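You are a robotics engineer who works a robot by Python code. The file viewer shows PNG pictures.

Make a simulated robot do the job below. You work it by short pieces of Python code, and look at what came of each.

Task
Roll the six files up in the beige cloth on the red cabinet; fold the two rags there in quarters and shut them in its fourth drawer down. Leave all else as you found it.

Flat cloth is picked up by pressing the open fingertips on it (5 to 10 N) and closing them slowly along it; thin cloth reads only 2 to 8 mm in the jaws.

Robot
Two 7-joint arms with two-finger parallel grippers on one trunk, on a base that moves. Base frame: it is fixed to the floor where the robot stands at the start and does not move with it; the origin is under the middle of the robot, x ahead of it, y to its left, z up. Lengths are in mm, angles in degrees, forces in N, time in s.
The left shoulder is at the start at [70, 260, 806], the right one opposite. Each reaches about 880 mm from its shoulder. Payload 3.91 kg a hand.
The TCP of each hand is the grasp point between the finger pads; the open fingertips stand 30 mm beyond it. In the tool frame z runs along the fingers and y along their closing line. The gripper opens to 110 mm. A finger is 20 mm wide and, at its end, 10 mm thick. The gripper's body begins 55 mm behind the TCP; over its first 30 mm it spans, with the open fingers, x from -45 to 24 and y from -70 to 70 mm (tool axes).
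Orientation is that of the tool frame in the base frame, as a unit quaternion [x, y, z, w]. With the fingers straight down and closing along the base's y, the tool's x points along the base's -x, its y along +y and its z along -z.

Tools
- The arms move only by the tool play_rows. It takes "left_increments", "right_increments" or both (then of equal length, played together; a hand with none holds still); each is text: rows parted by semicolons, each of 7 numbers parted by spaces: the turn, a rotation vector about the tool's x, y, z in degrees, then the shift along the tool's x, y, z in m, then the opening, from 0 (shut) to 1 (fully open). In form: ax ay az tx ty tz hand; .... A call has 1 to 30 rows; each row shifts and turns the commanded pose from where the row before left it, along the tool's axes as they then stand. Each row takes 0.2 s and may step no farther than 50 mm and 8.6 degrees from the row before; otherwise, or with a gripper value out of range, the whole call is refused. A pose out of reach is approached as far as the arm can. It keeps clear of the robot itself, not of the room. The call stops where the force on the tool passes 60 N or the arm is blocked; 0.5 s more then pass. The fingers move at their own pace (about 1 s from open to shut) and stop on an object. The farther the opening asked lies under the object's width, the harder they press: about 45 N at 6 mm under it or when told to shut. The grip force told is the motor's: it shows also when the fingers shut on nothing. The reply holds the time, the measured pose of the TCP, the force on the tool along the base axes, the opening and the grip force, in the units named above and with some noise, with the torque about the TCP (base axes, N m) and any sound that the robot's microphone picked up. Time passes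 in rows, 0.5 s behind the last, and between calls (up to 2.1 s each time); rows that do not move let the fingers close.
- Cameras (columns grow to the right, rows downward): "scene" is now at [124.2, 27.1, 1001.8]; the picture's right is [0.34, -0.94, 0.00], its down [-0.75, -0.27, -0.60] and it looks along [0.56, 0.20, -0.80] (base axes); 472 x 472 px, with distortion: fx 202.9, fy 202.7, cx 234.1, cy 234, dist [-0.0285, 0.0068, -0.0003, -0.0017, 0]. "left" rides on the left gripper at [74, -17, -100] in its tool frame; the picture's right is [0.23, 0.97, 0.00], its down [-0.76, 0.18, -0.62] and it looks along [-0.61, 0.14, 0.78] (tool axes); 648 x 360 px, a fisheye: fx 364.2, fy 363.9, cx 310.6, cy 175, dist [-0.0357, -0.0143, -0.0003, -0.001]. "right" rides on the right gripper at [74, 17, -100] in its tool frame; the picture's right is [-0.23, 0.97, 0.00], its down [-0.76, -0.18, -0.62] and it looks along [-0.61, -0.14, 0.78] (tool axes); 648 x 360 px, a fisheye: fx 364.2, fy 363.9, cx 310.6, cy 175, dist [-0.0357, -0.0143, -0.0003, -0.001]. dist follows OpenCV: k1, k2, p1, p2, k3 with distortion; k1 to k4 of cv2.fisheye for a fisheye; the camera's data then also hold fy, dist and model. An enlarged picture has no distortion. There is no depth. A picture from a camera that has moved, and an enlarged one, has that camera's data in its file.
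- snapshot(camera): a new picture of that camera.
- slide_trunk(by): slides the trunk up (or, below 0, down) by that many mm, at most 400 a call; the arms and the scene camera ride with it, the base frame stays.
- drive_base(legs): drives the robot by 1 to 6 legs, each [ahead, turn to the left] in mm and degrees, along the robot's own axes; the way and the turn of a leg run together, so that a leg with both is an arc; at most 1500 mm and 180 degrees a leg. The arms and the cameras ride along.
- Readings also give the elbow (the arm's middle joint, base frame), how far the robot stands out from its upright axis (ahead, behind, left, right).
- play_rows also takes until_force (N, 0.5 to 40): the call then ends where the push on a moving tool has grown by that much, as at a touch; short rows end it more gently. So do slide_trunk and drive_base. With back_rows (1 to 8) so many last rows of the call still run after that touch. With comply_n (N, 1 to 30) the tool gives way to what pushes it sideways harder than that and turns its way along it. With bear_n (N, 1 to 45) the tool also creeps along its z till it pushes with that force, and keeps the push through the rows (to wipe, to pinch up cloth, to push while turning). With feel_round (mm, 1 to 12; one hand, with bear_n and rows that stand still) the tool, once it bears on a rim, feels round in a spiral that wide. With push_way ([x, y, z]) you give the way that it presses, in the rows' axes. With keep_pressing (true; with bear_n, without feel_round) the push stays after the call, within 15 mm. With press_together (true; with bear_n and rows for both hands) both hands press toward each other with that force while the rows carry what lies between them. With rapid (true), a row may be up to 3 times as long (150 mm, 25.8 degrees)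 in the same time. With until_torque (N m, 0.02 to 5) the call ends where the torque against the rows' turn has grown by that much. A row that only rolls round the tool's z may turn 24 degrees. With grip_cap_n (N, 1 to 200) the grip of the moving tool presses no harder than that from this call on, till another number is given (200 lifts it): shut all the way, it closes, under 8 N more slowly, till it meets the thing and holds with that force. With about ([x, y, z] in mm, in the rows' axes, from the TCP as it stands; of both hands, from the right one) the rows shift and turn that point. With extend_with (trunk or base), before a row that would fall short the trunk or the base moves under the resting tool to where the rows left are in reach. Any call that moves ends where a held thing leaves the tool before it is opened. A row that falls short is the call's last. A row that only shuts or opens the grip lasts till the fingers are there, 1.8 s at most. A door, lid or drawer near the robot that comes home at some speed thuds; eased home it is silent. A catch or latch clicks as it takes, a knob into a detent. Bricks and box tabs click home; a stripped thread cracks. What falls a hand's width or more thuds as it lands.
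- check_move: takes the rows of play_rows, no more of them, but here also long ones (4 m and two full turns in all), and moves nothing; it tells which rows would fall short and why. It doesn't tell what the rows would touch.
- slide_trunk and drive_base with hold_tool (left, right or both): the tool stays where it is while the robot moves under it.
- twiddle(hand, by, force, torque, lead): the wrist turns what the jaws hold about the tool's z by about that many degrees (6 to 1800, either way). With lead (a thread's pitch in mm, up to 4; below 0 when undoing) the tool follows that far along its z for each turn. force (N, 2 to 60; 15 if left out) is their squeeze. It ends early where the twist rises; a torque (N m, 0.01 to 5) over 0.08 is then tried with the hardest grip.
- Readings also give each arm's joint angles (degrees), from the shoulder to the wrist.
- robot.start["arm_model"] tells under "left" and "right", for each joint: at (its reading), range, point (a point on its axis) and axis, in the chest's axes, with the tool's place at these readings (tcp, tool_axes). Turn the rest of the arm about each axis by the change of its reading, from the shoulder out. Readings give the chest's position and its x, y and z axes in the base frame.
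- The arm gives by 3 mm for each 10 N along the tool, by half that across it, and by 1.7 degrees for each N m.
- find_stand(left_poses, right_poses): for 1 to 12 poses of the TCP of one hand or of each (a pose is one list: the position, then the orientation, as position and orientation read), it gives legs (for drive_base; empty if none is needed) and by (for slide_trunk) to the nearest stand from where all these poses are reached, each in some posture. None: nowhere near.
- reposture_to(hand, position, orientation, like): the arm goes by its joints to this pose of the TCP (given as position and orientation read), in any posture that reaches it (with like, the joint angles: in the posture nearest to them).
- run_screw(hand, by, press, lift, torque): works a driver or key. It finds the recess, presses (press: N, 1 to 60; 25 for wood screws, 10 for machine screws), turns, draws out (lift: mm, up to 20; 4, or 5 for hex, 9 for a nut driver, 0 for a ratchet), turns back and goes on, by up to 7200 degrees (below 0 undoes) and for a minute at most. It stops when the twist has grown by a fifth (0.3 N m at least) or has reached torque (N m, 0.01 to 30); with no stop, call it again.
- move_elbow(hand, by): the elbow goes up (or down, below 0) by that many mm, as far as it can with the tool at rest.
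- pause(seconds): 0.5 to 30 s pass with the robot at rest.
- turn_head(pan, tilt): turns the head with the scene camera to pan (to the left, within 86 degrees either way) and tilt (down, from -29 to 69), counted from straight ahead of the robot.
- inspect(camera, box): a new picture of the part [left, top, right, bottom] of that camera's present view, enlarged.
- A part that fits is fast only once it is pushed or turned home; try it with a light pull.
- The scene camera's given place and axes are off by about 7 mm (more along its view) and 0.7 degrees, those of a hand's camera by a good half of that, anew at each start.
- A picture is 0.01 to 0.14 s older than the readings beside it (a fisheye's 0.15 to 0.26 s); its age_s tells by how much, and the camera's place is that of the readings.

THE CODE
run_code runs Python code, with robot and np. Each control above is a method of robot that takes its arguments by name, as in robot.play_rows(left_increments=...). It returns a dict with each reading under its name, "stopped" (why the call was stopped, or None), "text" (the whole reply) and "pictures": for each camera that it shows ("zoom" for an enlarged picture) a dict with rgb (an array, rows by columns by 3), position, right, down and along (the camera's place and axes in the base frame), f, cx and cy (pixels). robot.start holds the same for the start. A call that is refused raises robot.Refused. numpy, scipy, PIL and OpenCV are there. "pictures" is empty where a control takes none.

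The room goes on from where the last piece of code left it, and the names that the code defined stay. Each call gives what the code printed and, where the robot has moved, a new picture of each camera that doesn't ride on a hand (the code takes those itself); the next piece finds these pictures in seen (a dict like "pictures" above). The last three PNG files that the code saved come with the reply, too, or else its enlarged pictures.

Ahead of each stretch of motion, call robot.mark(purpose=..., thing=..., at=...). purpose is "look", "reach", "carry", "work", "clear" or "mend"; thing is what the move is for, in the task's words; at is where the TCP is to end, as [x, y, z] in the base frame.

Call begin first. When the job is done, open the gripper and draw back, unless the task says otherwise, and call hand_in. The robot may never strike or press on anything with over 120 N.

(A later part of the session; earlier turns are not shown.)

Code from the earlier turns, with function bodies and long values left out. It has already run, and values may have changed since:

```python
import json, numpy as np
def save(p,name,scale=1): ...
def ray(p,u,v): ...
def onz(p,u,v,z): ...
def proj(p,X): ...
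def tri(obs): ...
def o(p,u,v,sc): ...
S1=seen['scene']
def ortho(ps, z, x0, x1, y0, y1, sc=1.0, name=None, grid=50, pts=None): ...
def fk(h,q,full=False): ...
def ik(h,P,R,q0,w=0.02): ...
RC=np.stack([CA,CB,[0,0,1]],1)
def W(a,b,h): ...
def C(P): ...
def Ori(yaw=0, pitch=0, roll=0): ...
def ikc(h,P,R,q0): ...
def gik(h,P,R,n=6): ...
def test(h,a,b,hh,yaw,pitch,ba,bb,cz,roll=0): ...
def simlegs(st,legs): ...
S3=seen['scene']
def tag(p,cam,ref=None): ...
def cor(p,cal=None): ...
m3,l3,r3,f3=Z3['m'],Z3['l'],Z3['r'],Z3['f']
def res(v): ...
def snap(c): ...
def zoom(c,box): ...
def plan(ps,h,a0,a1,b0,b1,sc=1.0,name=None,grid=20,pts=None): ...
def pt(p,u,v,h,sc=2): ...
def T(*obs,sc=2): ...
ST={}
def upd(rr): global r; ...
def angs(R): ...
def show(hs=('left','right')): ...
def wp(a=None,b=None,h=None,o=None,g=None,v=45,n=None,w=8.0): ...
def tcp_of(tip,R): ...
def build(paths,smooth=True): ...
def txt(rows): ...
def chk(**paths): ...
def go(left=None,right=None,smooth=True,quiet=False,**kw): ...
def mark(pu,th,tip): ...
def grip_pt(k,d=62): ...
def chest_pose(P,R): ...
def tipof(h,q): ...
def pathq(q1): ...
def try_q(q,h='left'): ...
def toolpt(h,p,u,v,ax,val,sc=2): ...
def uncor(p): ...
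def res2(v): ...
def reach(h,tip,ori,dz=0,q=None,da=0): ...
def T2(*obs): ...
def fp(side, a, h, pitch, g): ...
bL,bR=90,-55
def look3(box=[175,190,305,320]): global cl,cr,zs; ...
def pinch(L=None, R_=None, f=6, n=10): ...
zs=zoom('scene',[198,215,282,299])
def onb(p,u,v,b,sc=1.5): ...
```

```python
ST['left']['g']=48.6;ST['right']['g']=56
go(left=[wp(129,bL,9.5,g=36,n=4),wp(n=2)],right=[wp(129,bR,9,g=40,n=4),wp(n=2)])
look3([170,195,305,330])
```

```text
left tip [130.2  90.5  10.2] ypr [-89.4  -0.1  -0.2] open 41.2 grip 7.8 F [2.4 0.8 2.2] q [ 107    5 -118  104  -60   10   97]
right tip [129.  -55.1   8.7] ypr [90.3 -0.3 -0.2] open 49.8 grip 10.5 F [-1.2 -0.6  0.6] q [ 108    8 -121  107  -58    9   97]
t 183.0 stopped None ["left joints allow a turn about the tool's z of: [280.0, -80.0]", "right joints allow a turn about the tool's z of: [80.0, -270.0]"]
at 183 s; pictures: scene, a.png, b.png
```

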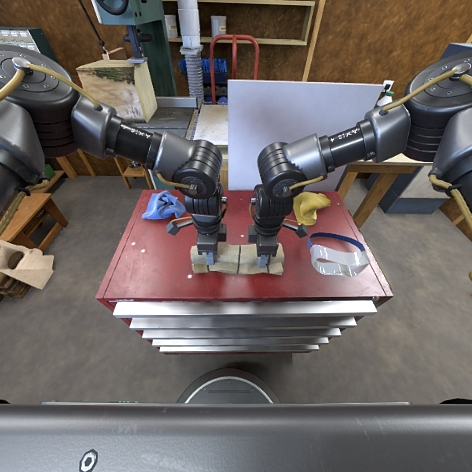

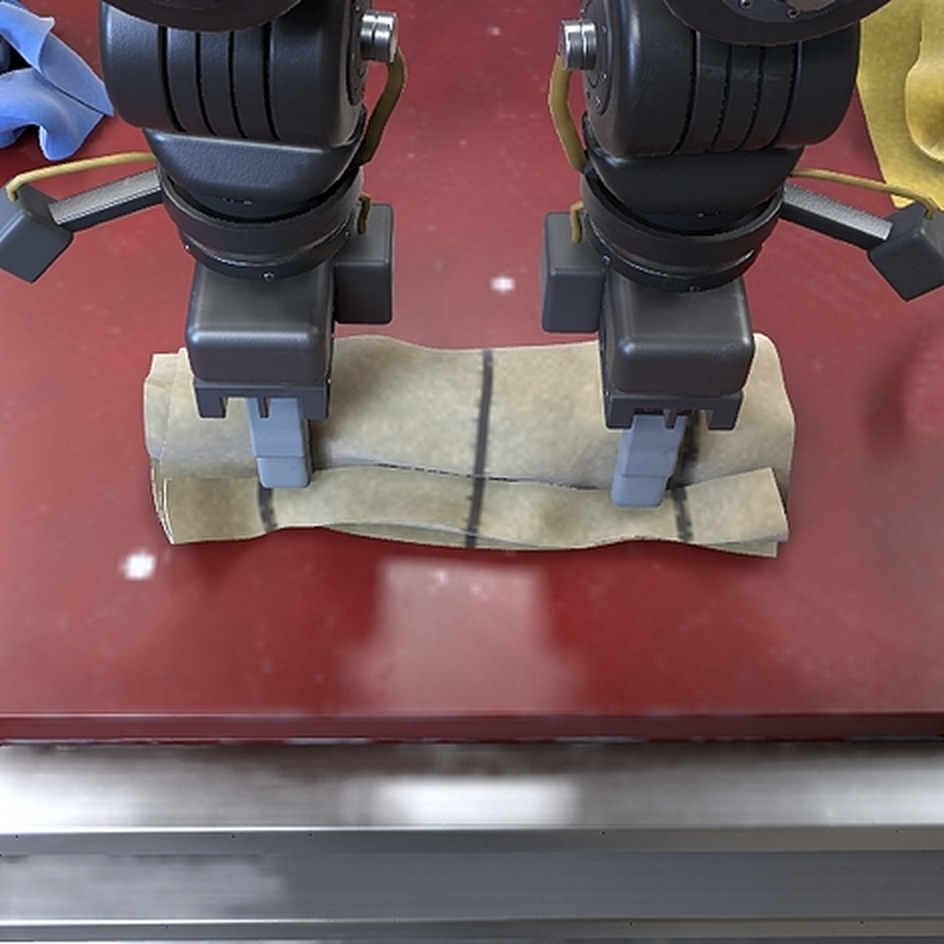

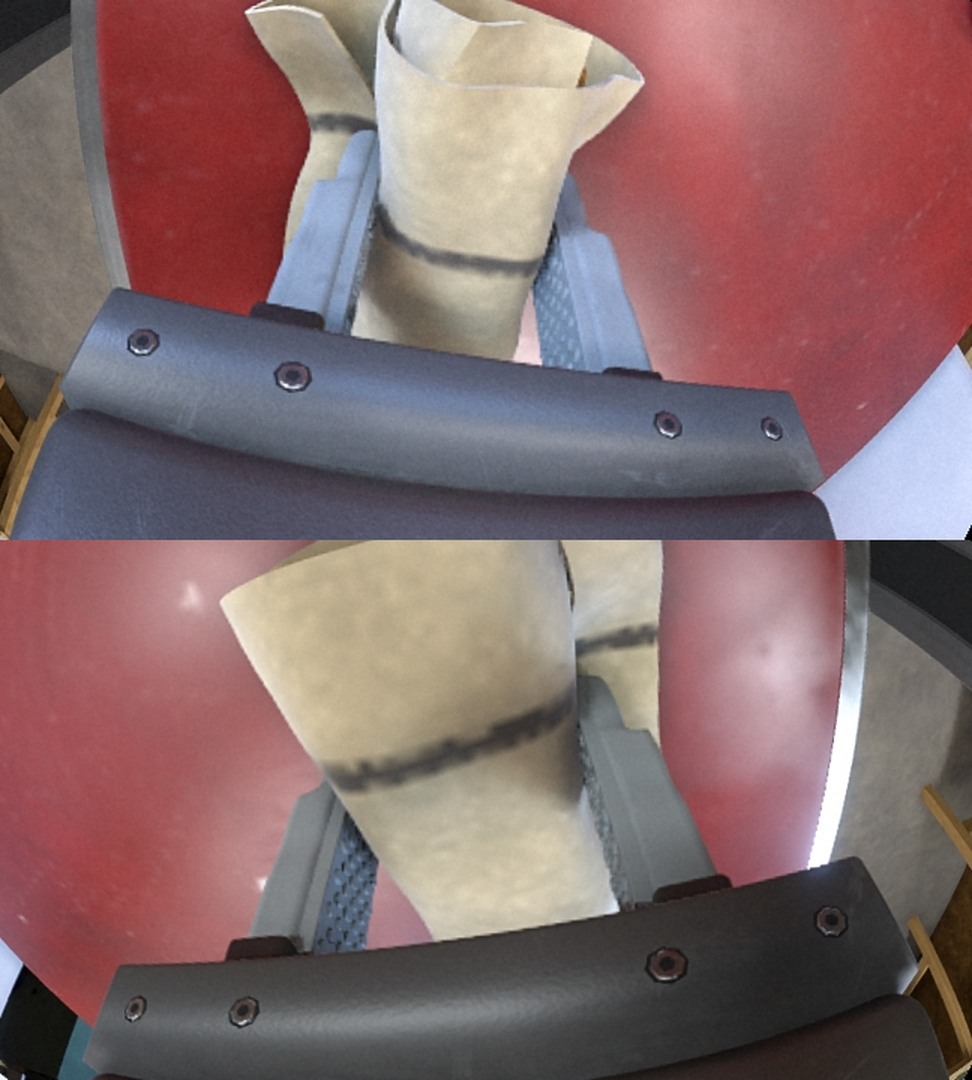

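```python
mark('carry','the roll of beige cloth',(135,bL,30))
go(left=[wp(g=24,n=3),wp(131,bL,16,v=3),wp(135,bL,32,v=5),wp(n=2)],right=[wp(g=28,n=3),wp(131,bR,15,v=3),wp(135,bR,31,v=5),wp(n=2)],grip_cap_n=15)
look3([170,185,305,320])
```

```text
left tip [135.4  90.6  30.8] ypr [-89.4  -0.2   0. ] open 40.2 grip 12.9 F [ 3.4  0.2 -2.1] q [ 109    5 -117  103  -61   13   97]
right tip [135.  -55.   30.6] ypr [90.1 -0.4 -0.2] open 49.8 grip 13.4 F [-3.6 -0.1 -2.2] q [ 110    9 -120  107  -59   12   96]
t 185.6 stopped None ["left joints allow a turn about the tool's z of: [280.0, -80.0]", "right joints allow a turn about the tool's z of: [80.0, -270.0]"]
at 186 s; pictures: scene, a.png, b.png
```

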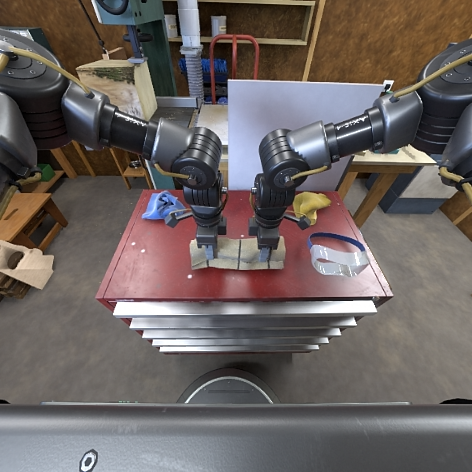

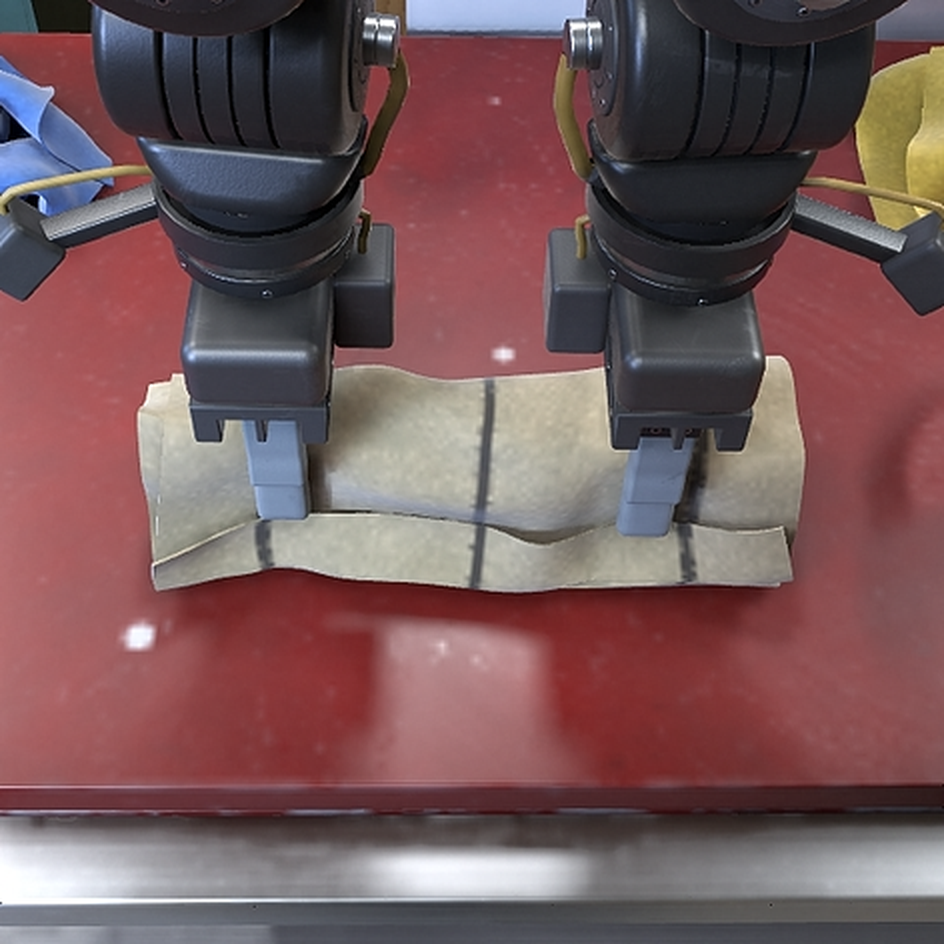

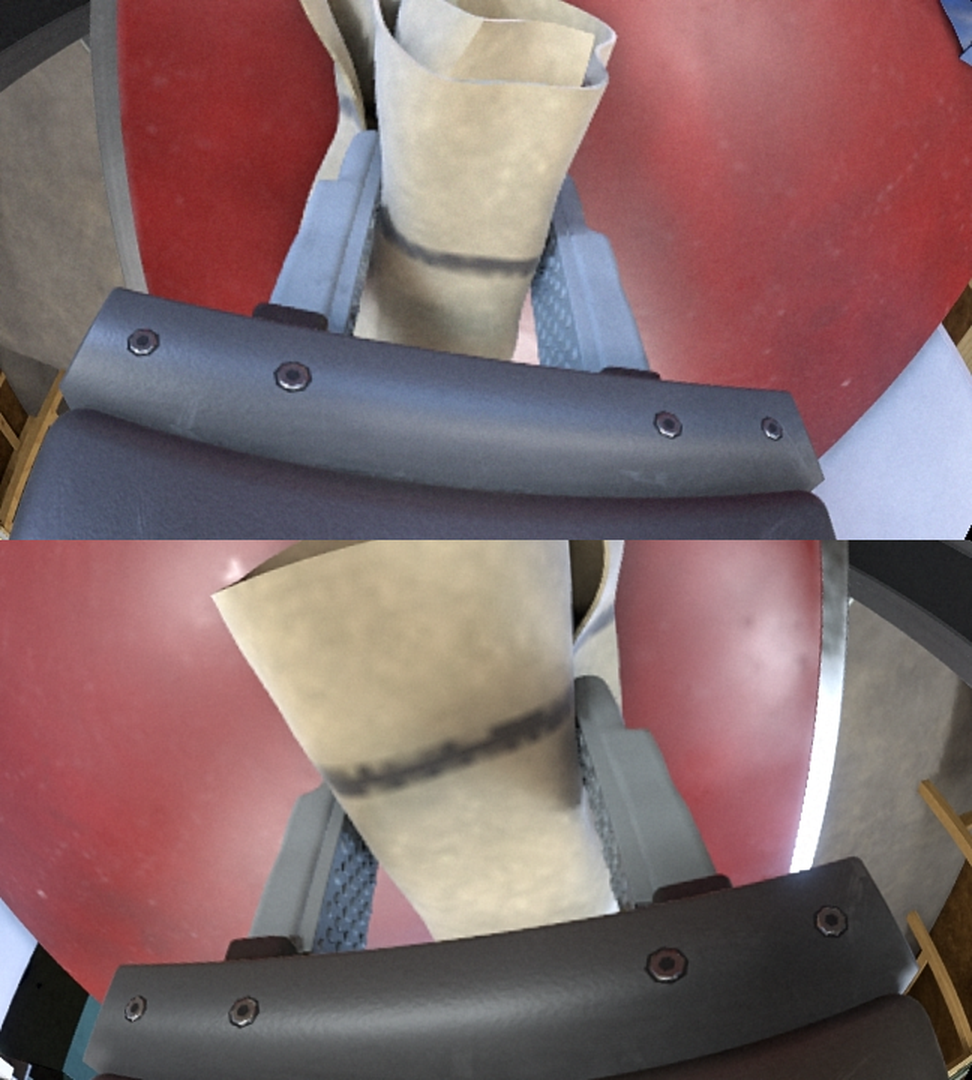

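```python
mark('carry','the roll of beige cloth',(260,bL,75))
go(left=[wp(150,bL,66,v=9),wp(260,bL,76,(-89.4,12),v=14),wp(n=1)],right=[wp(149,bR,66,v=9),wp(259,bR,76,(90.1,12),v=14),wp(n=1)])
look3([175,160,300,285])
```

```text
left tip [259.8  90.4  74.7] ypr [-89.3  11.8  -0.4] open 40.2 grip 13.2 F [ 2.2  1.8 -1.5] q [ 112    3 -120   85  -60   12   83]
right tip [259.4 -54.9  76. ] ypr [90.4 12.  -0.1] open 49.8 grip 13.8 F [-2.3 -1.7 -2.5] q [ 113    6 -123   89  -59   12   83]
t 188.6 stopped None ["left joints allow a turn about the tool's z of: [270.0, -100.0]", "right joints allow a turn about the tool's z of: [90.0, -260.0]"]
at 189 s; pictures: scene, a.png, b.png
```

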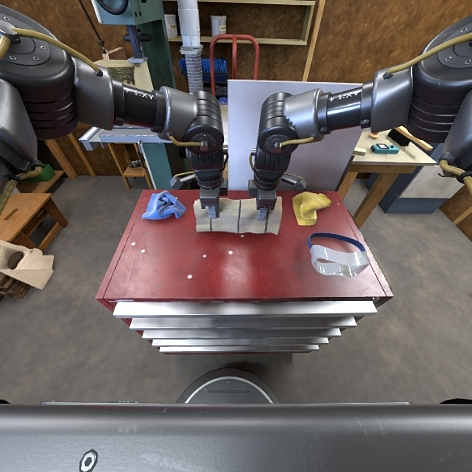

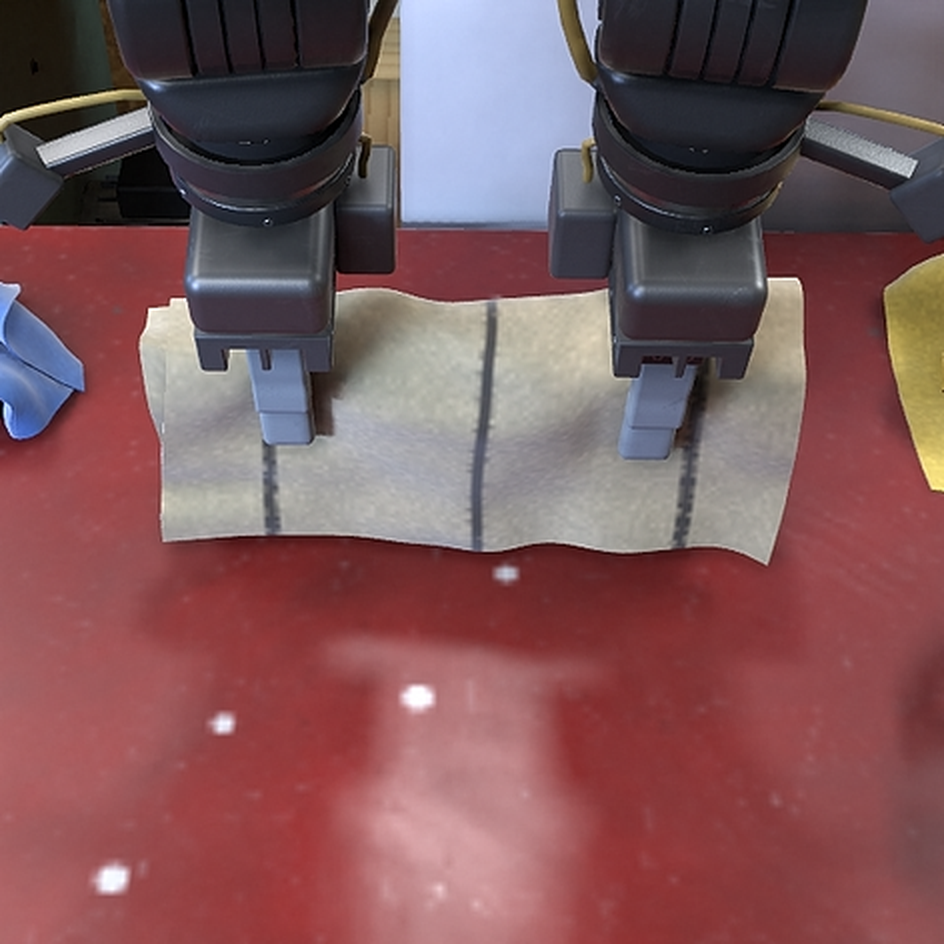

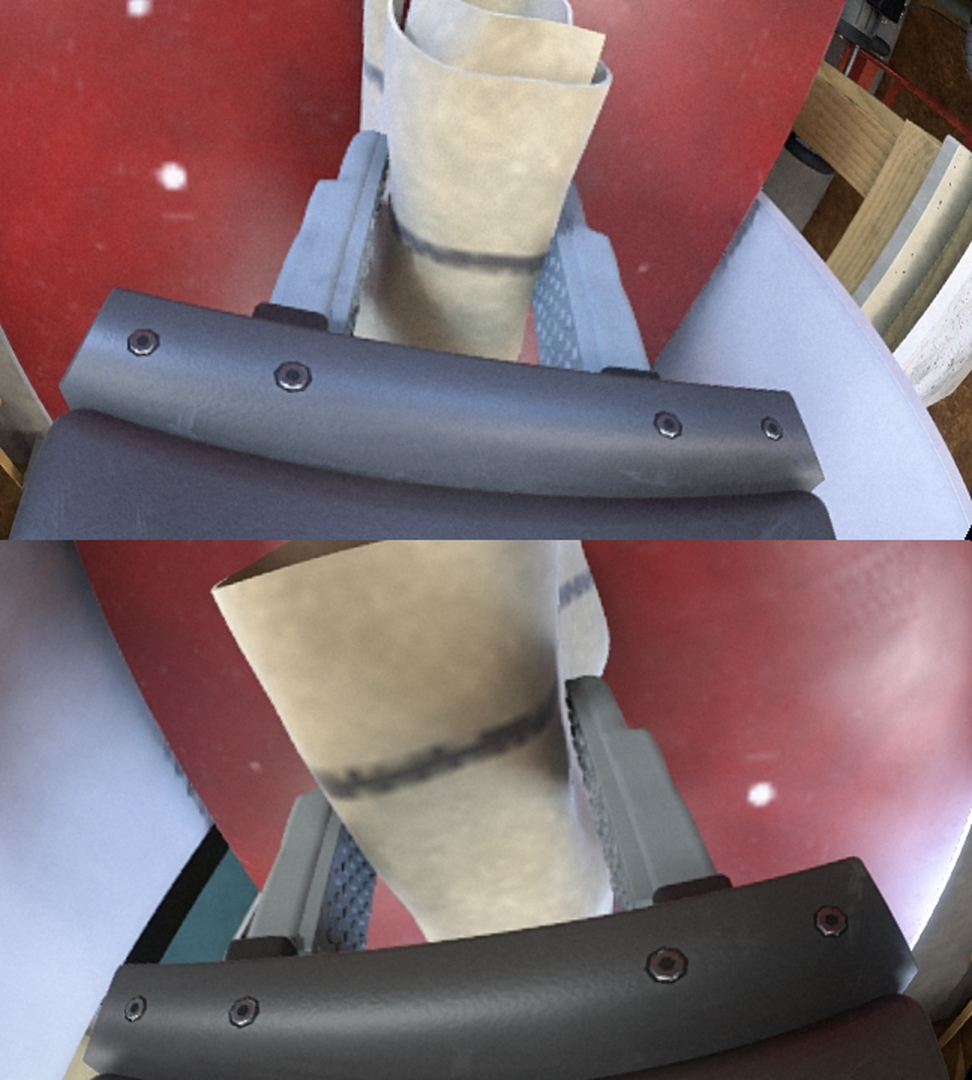

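```python
print('board TL',tri([(cor(S1),246,42.5),(cor(S3),228.5,80)]),C(tri([(cor(S1),246,42.5),(cor(S3),228.5,80)])[0]))
# left edge of the board: intersect planes from two views
def plane_of(p,u1,v1,u2,v2):
    o1,d1=ray(p,u1,v1);_,d2=ray(p,u2,v2);n=np.cross(d1,d2);n/=np.linalg.norm(n);return n,n@o1
n1,c1=plane_of(cor(S1),246,42.5,240.5,146);n2,c2=plane_of(cor(S3),228.5,80,228,189)
for zz in (885,950,1000,1100,1200):
    xy=np.linalg.solve(np.array([n1[:2],n2[:2]]),[c1-n1[2]*zz,c2-n2[2]*zz]);print(zz,C([xy[0],xy[1],zz]))
print('back edge',[pt(cor(l3),u,v,0) for u,v in ((386,78),(850,84))],[pt(cor(r3),u,v,0) for u,v in ((20,90),(500,93))])
def ona(p,u,v,a,sc=2):
    oo,d=ray(p,(u+.5)/sc-.5,(v+.5)/sc-.5);oo=C(oo);d=RC.T@d;return (oo+d*(a-oo[0])/d[0]).round(1)
print([ona(zs,u,v,237) for u,v in ((162,541),(272,534),(477,549),(679,549),(768,563))])
chk(left=[wp(436,bL,78,(-89.4,26),v=20),wp(425,bL,58),wp(378,bL,20,(-89.4,12))],right=[wp(435,bR,78,(90.1,26),v=20),wp(424,bR,58),wp(377,bR,20,(90.1,12))])
```

```text
board TL (array([1011.7,  308.2, 1248.5]), [0.9, 0.9]) [494.9  51.2 363.7]
885 [495.7  54.9   0.2]
950 [496.1  54.3  65.2]
1000 [496.5  53.9 115.2]
1100 [497.2  52.9 215.2]
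1200 [497.9  52.  315.2]
back edge [array([452.5, 395.9,   0. ]), array([456.1, 155.6,   0. ])] [array([ 462.8, -128.6,    0. ]), array([ 469.8, -398.5,    0. ])]
[array([237. , 152.9,  -3.9]), array([237. , 103.2,   2.4]), array([237. ,  11.8,  -4.9]), array([237. , -78.5,  -2. ]), array([ 237. , -119.9,  -10.3])]
{'left': 12, 'right': 12}
every row is in reach
at 189 s; pictures: scene
```

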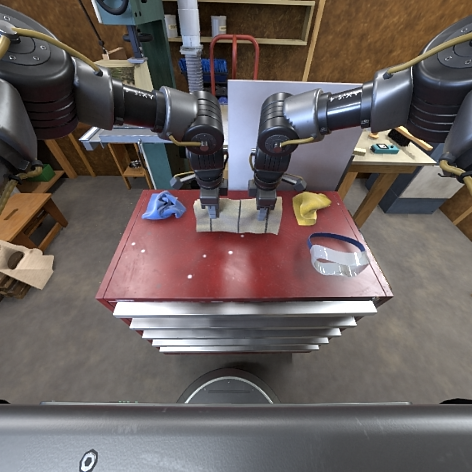

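```python
mark('carry','the roll of beige cloth onto its loose end',(374,bL,17))
def both(seq,dR=-1,**kw):
    return go(left=[wp(a,bL,h,(-89.4,p),v=v_) for a,h,p,v_ in seq],right=[wp(a+dR,bR,h,(90.1,p),v=v_) for a,h,p,v_ in seq],**kw)
both([(300,94,15,14),(425,96,25,16),(441,88,26,8),(440,74,26,5),(424,66,23,7),(400,50,18,8),(382,32,13,8)])
look3([175,150,300,275])
```

```text
left tip [322.9  88.9  96. ] ypr [-89.6  17.    0.2] open 24.0 grip 0.0 F [ 0.5 -0.4 -0.1] q [ 112   -2 -125   71  -58   16   76]
right tip [322.2 -55.2  95.7] ypr [89.7 17.2  0.3] open 33.2 grip 0.0 F [-0.3  0.3  0. ] q [ 114    3 -126   77  -56   14   76]
t 191.2 stopped stopped in row 6 (right hand): the held thing left the tool; the commanded pose is now the measured one ["left joints allow a turn about the tool's z of: [260.0, -110.0]", "right joints allow a turn about the tool's z of: [110.0, -260.0]", 'stopped in row 6 (right hand): the held thing left the tool; the commanded pose is now the measured one']
at 191 s; pictures: scene, a.png, b.png
```

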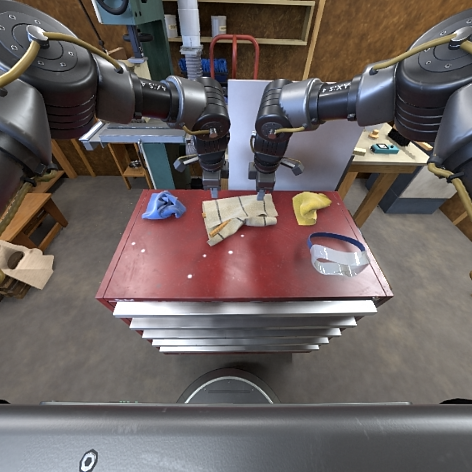

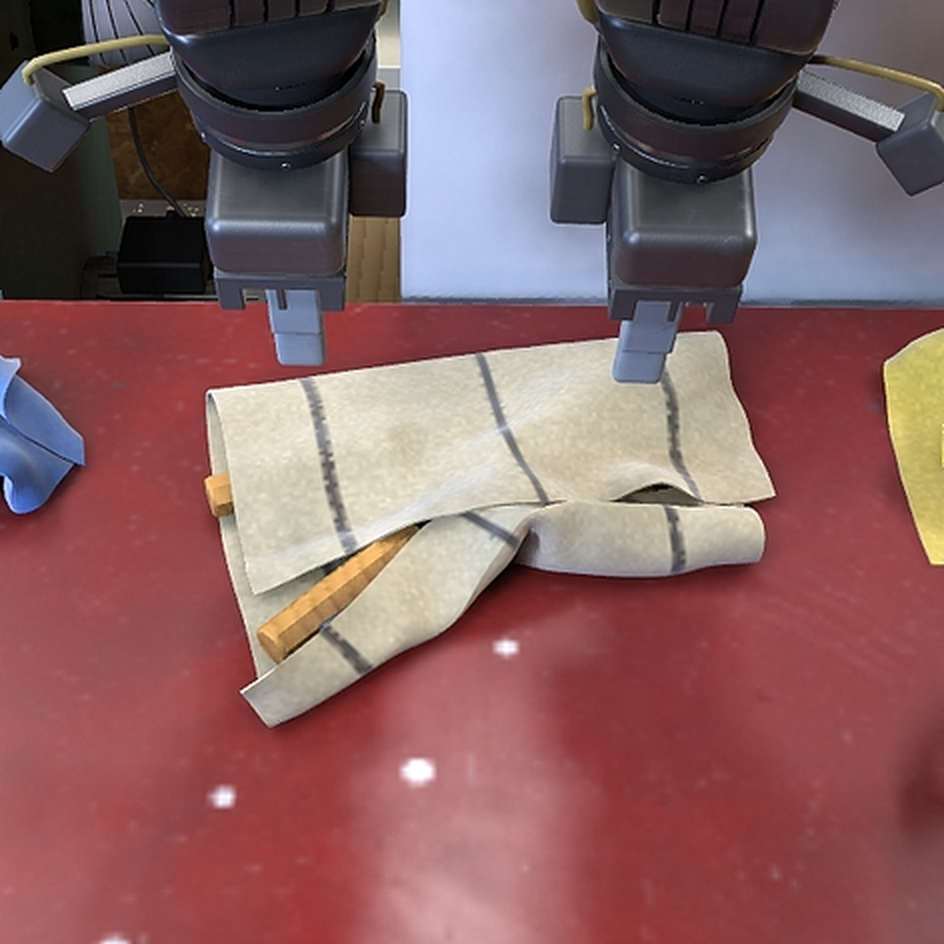

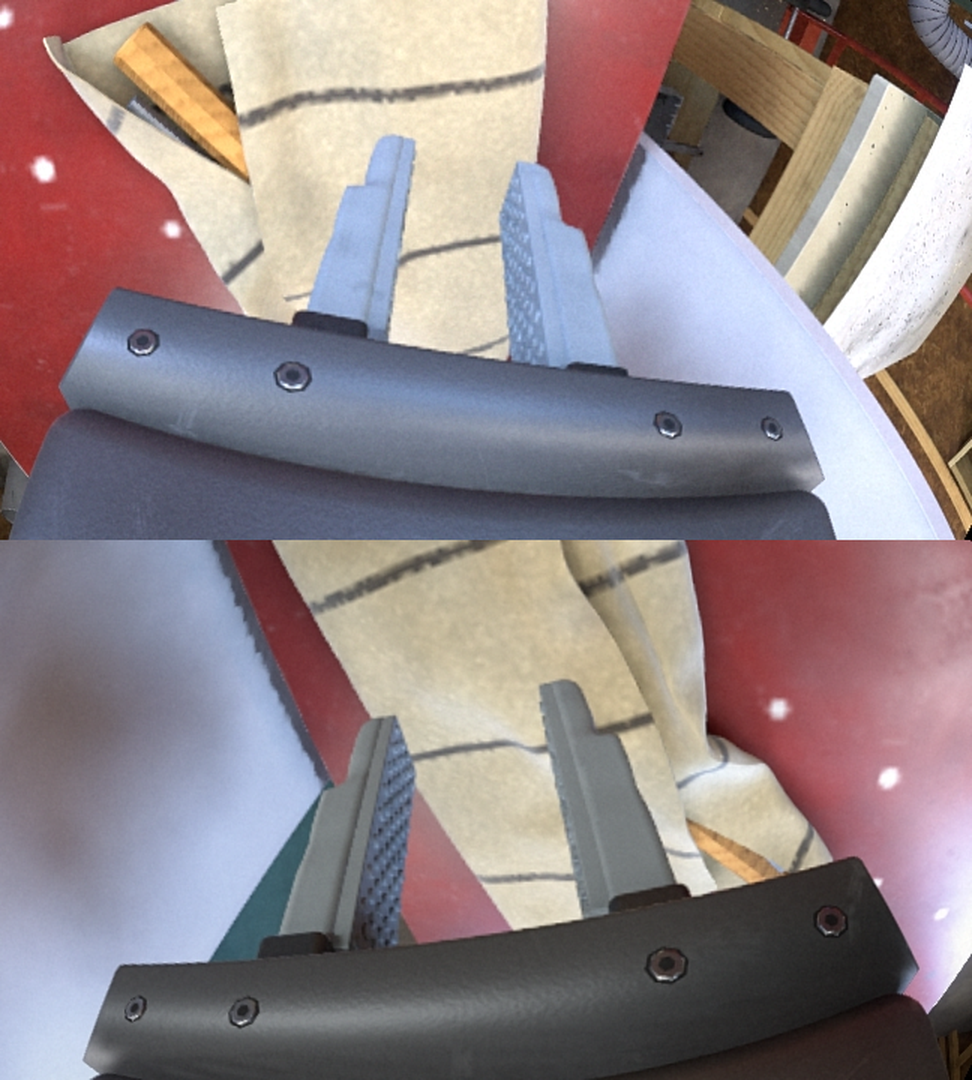

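```python
zs=zoom('scene',[196,178,284,266]);save(zs,'a.png',2)
zl=zoom('left',[10,0,260,250]);save(zl,'b.png',1.5);zr=zoom('right',[340,0,600,260]);save(zr,'c.png',1.5)
```

```text
at 191 s; pictures: a.png, b.png, c.png
```

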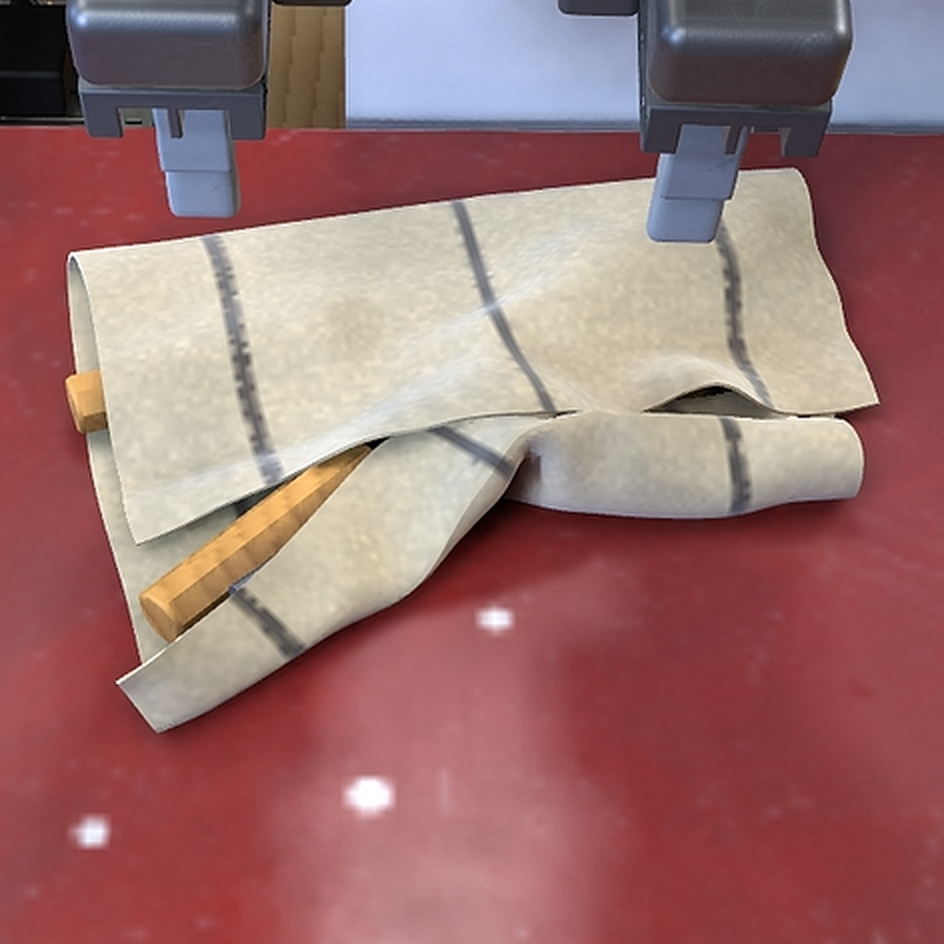

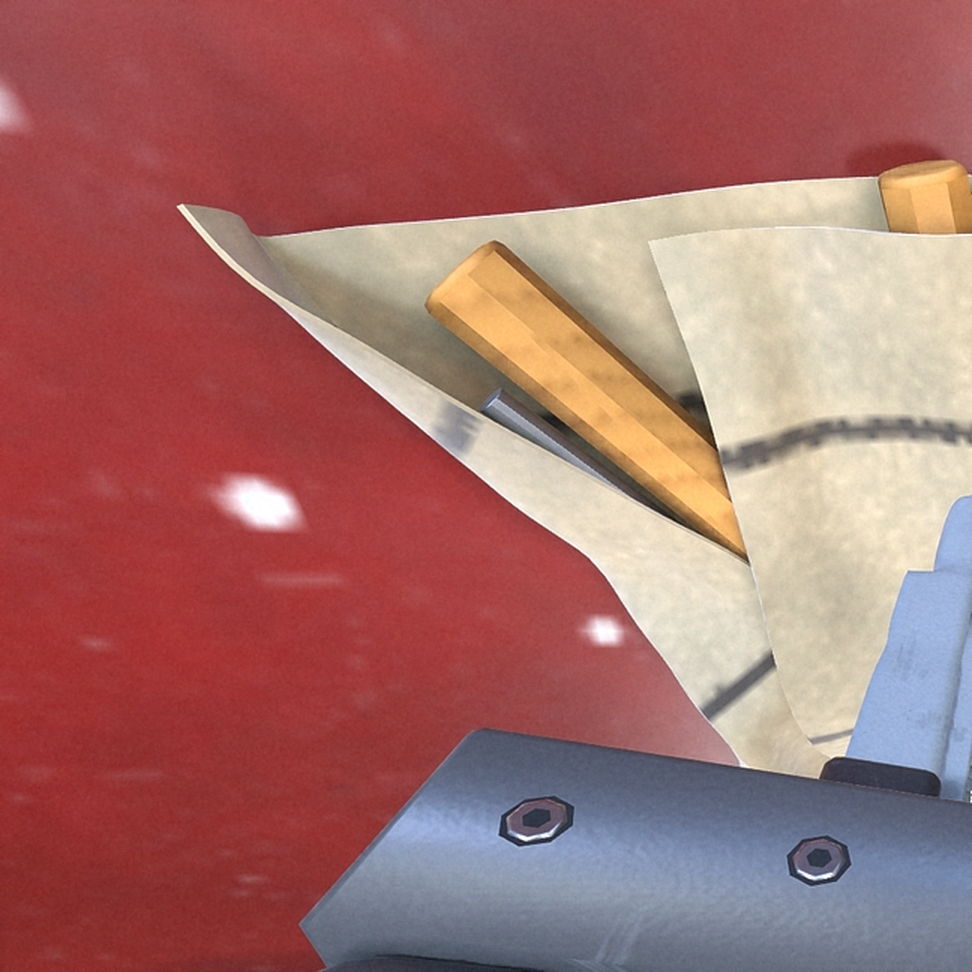

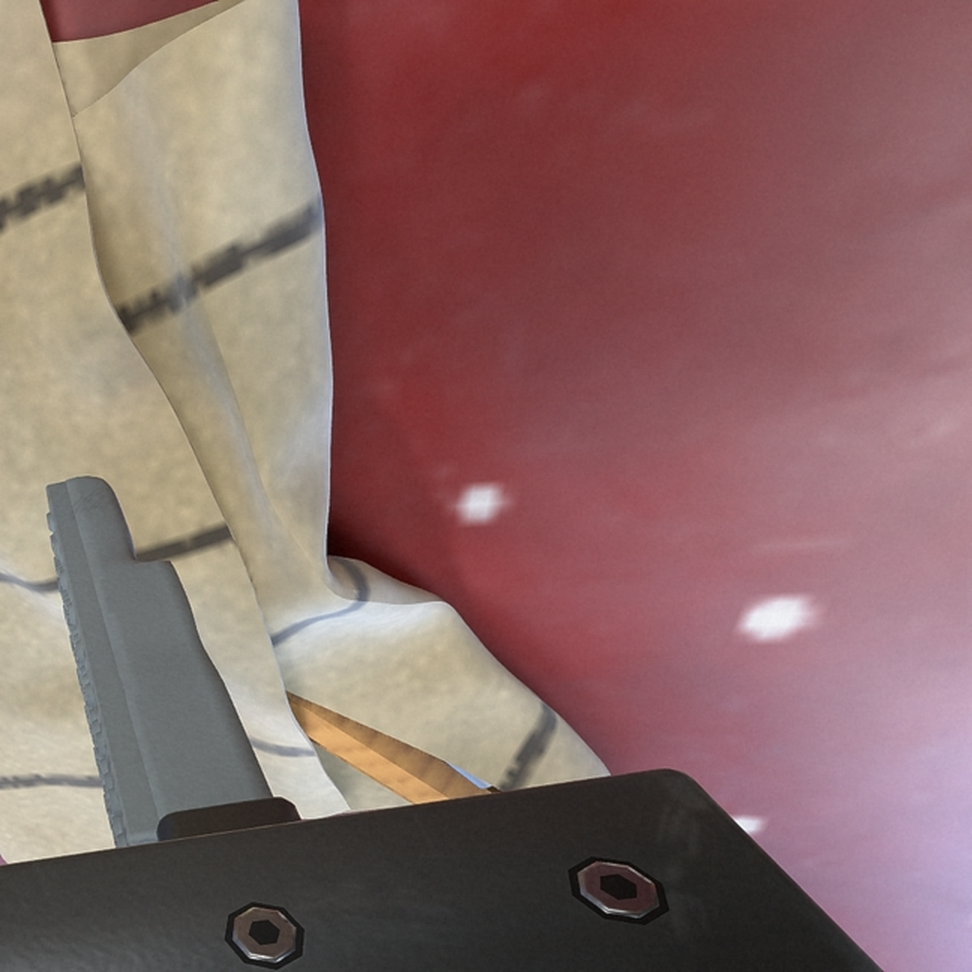

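```python
print('near-left corner',T2((zs,117,684,2),(zl,179,207,1.5)))
print('left crease',T2((zs,158,731,2),(zl,240,217,1.5)))
print('L stripe hem edge',T2((zs,232,590,2),(zl,470,412,1.5)))
print('diag butt',T2((zs,157,615,2),(zl,460,272,1.5)))
print('blade tip',T2((zs,233,585,2),(zl,493,400,1.5)))
print('left butt',T2((zs,72,402,2),(zl,924,174,1.5)))
print('far flap L corner',T2((zs,136,544,2),(zl,650,241,1.5)))
print('far flap M edge',T2((zs,549,411,2),(zr,232,535,1.5),(zl,852,733,1.5)))
print('far flap R stripe edge',T2((zs,762,399,2),(zr,80,180,1.5)))
print('R tube crest',T2((zs,731,420,2),(zr,182,291,1.5)))
print('R tube wall',T2((zs,741,513,2),(zr,322,215,1.5)))
plan([zs],10,130,460,-150,200,3,'c.png',grid=20);
```

```text
near-left corner ([173.7, 108.6, 21.8], [0.5, 0.5])
left crease ([172.6, 100.2, 0.2], [1.5, 1.5])
L stripe hem edge ([209.5, 77.2, 23.2], [1.4, 1.4])
diag butt ([209.9, 101.1, 9.8], [0.6, 0.6])
blade tip ([213.6, 78.2, 20.0], [0.4, 0.4])
left butt ([302.7, 137.1, 7.6], [0.9, 0.9])
far flap L corner ([245.3, 111.4, 2.1], [0.5, 0.5])
far flap M edge ([284.5, -16.3, 29.1], [2.8, 7.5, 9.3])
far flap R stripe edge ([307.6, -91.1, 9.7], [1.2, 1.2])
R tube crest ([284.8, -73.6, 25.0], [2.7, 2.7])
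R tube wall ([259.2, -77.8, 8.0], [1.4, 1.4])
at 191 s; pictures: c.png
```

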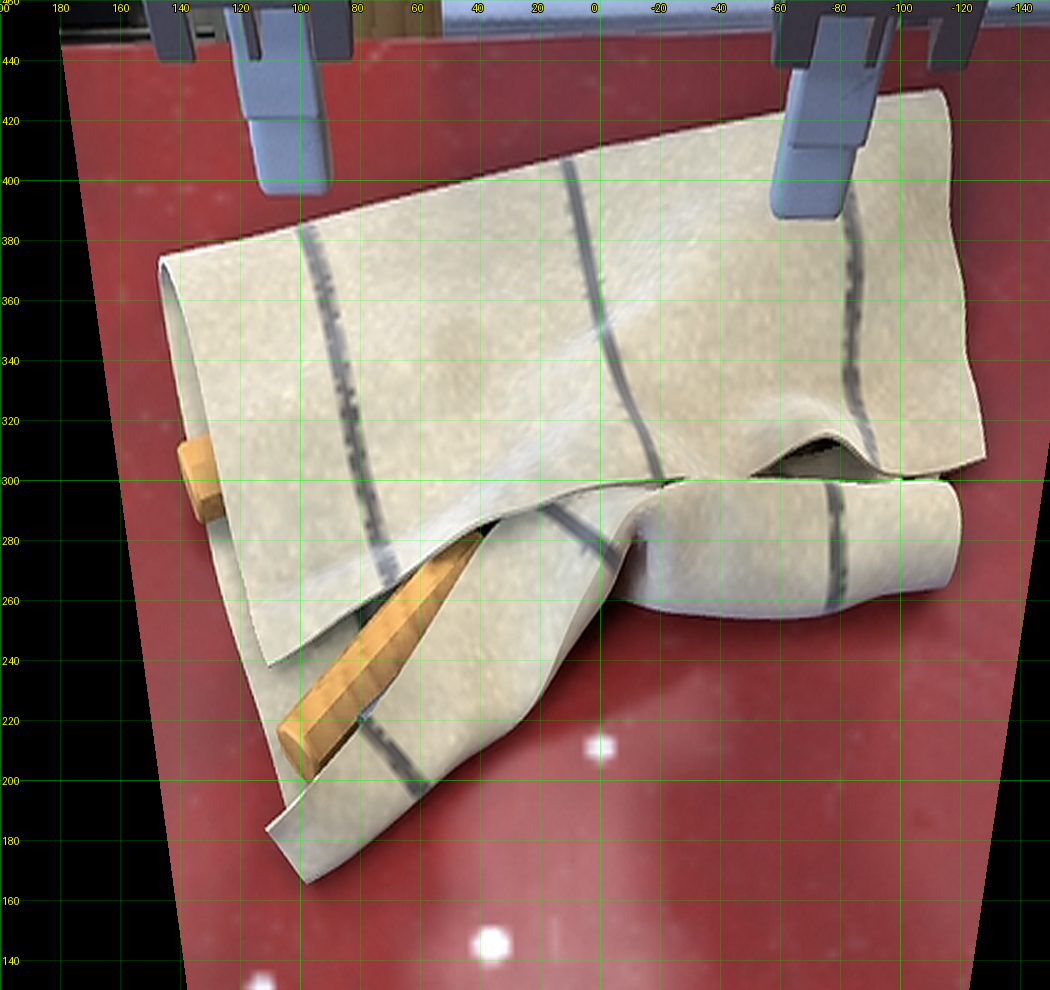

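```python
mark('mend','the near end of the beige cloth',(176,101,45))
ST['left']['g']=24;ST['right']['g']=33
go(left=[wp(200,101,80,(-65,3),24,v=35),wp(176,101,45,(-57,0),24,v=15)],right=[wp(285,-110,80,(90,3),50,v=35),wp(275,-122,50,(90,0),50,v=15)],grip_cap_n=200)
look3([185,175,295,285])
```

```text
left tip [175.4 100.7  45.5] ypr [-57.   -0.3   0. ] open 24.0 grip 0.0 F [ 0.2 -0.1 -0.2] q [ 106    7 -113   94  -68   15  119]
right tip [ 274.6 -121.9   50.2] ypr [90.1  0.   0.2] open 49.8 grip 0.0 F [-0.1  0.3 -0.2] q [ 108    9 -126   74  -62   26   66]
t 193.2 stopped None ["left joints allow a turn about the tool's z of: [300.0, -50.0]", "right joints allow a turn about the tool's z of: [110.0, -250.0]"]
at 193 s; pictures: scene, a.png, b.png
```

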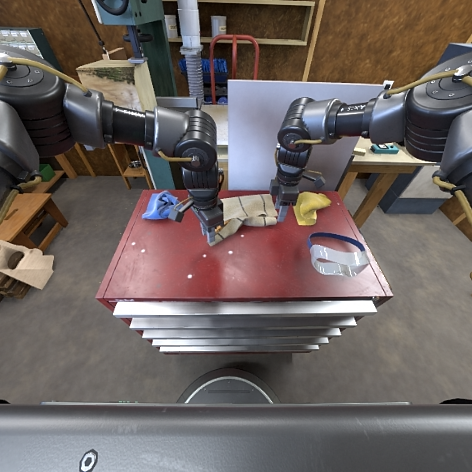

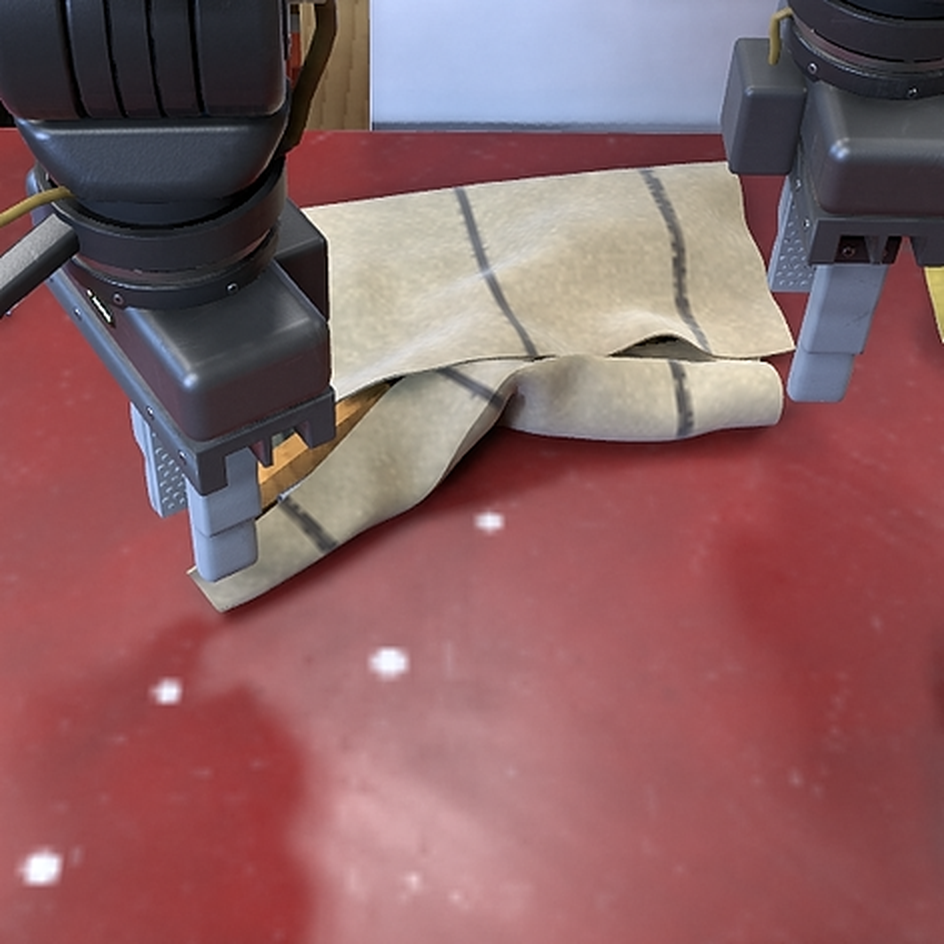

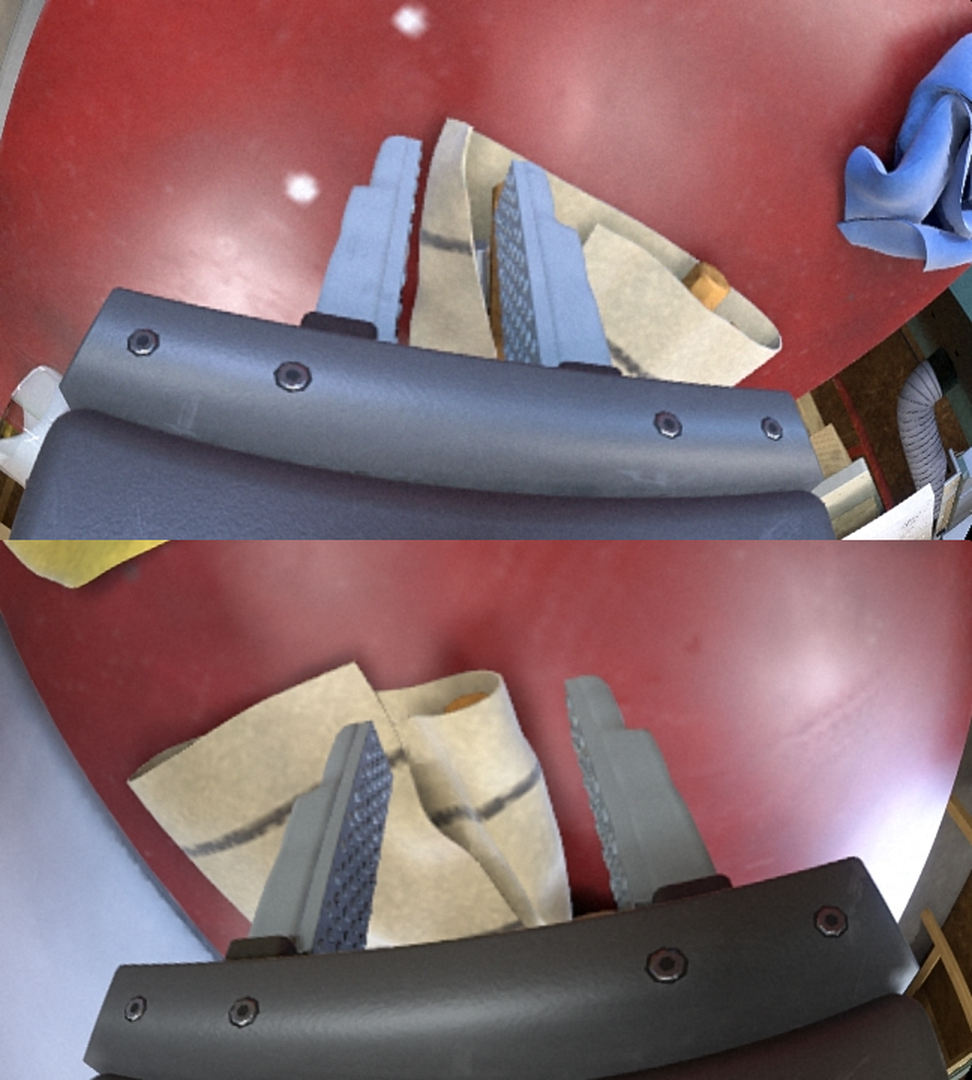

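```python
zr=zoom('right',[200,50,400,250]);save(zr,'a.png',1.5);zl=zoom('left',[230,50,410,230]);save(zl,'b.png',1.5)
zs=zoom('scene',[245,195,290,240]);save(zs,'c.png',2)
```

```text
at 193 s; pictures: a.png, b.png, c.png
```

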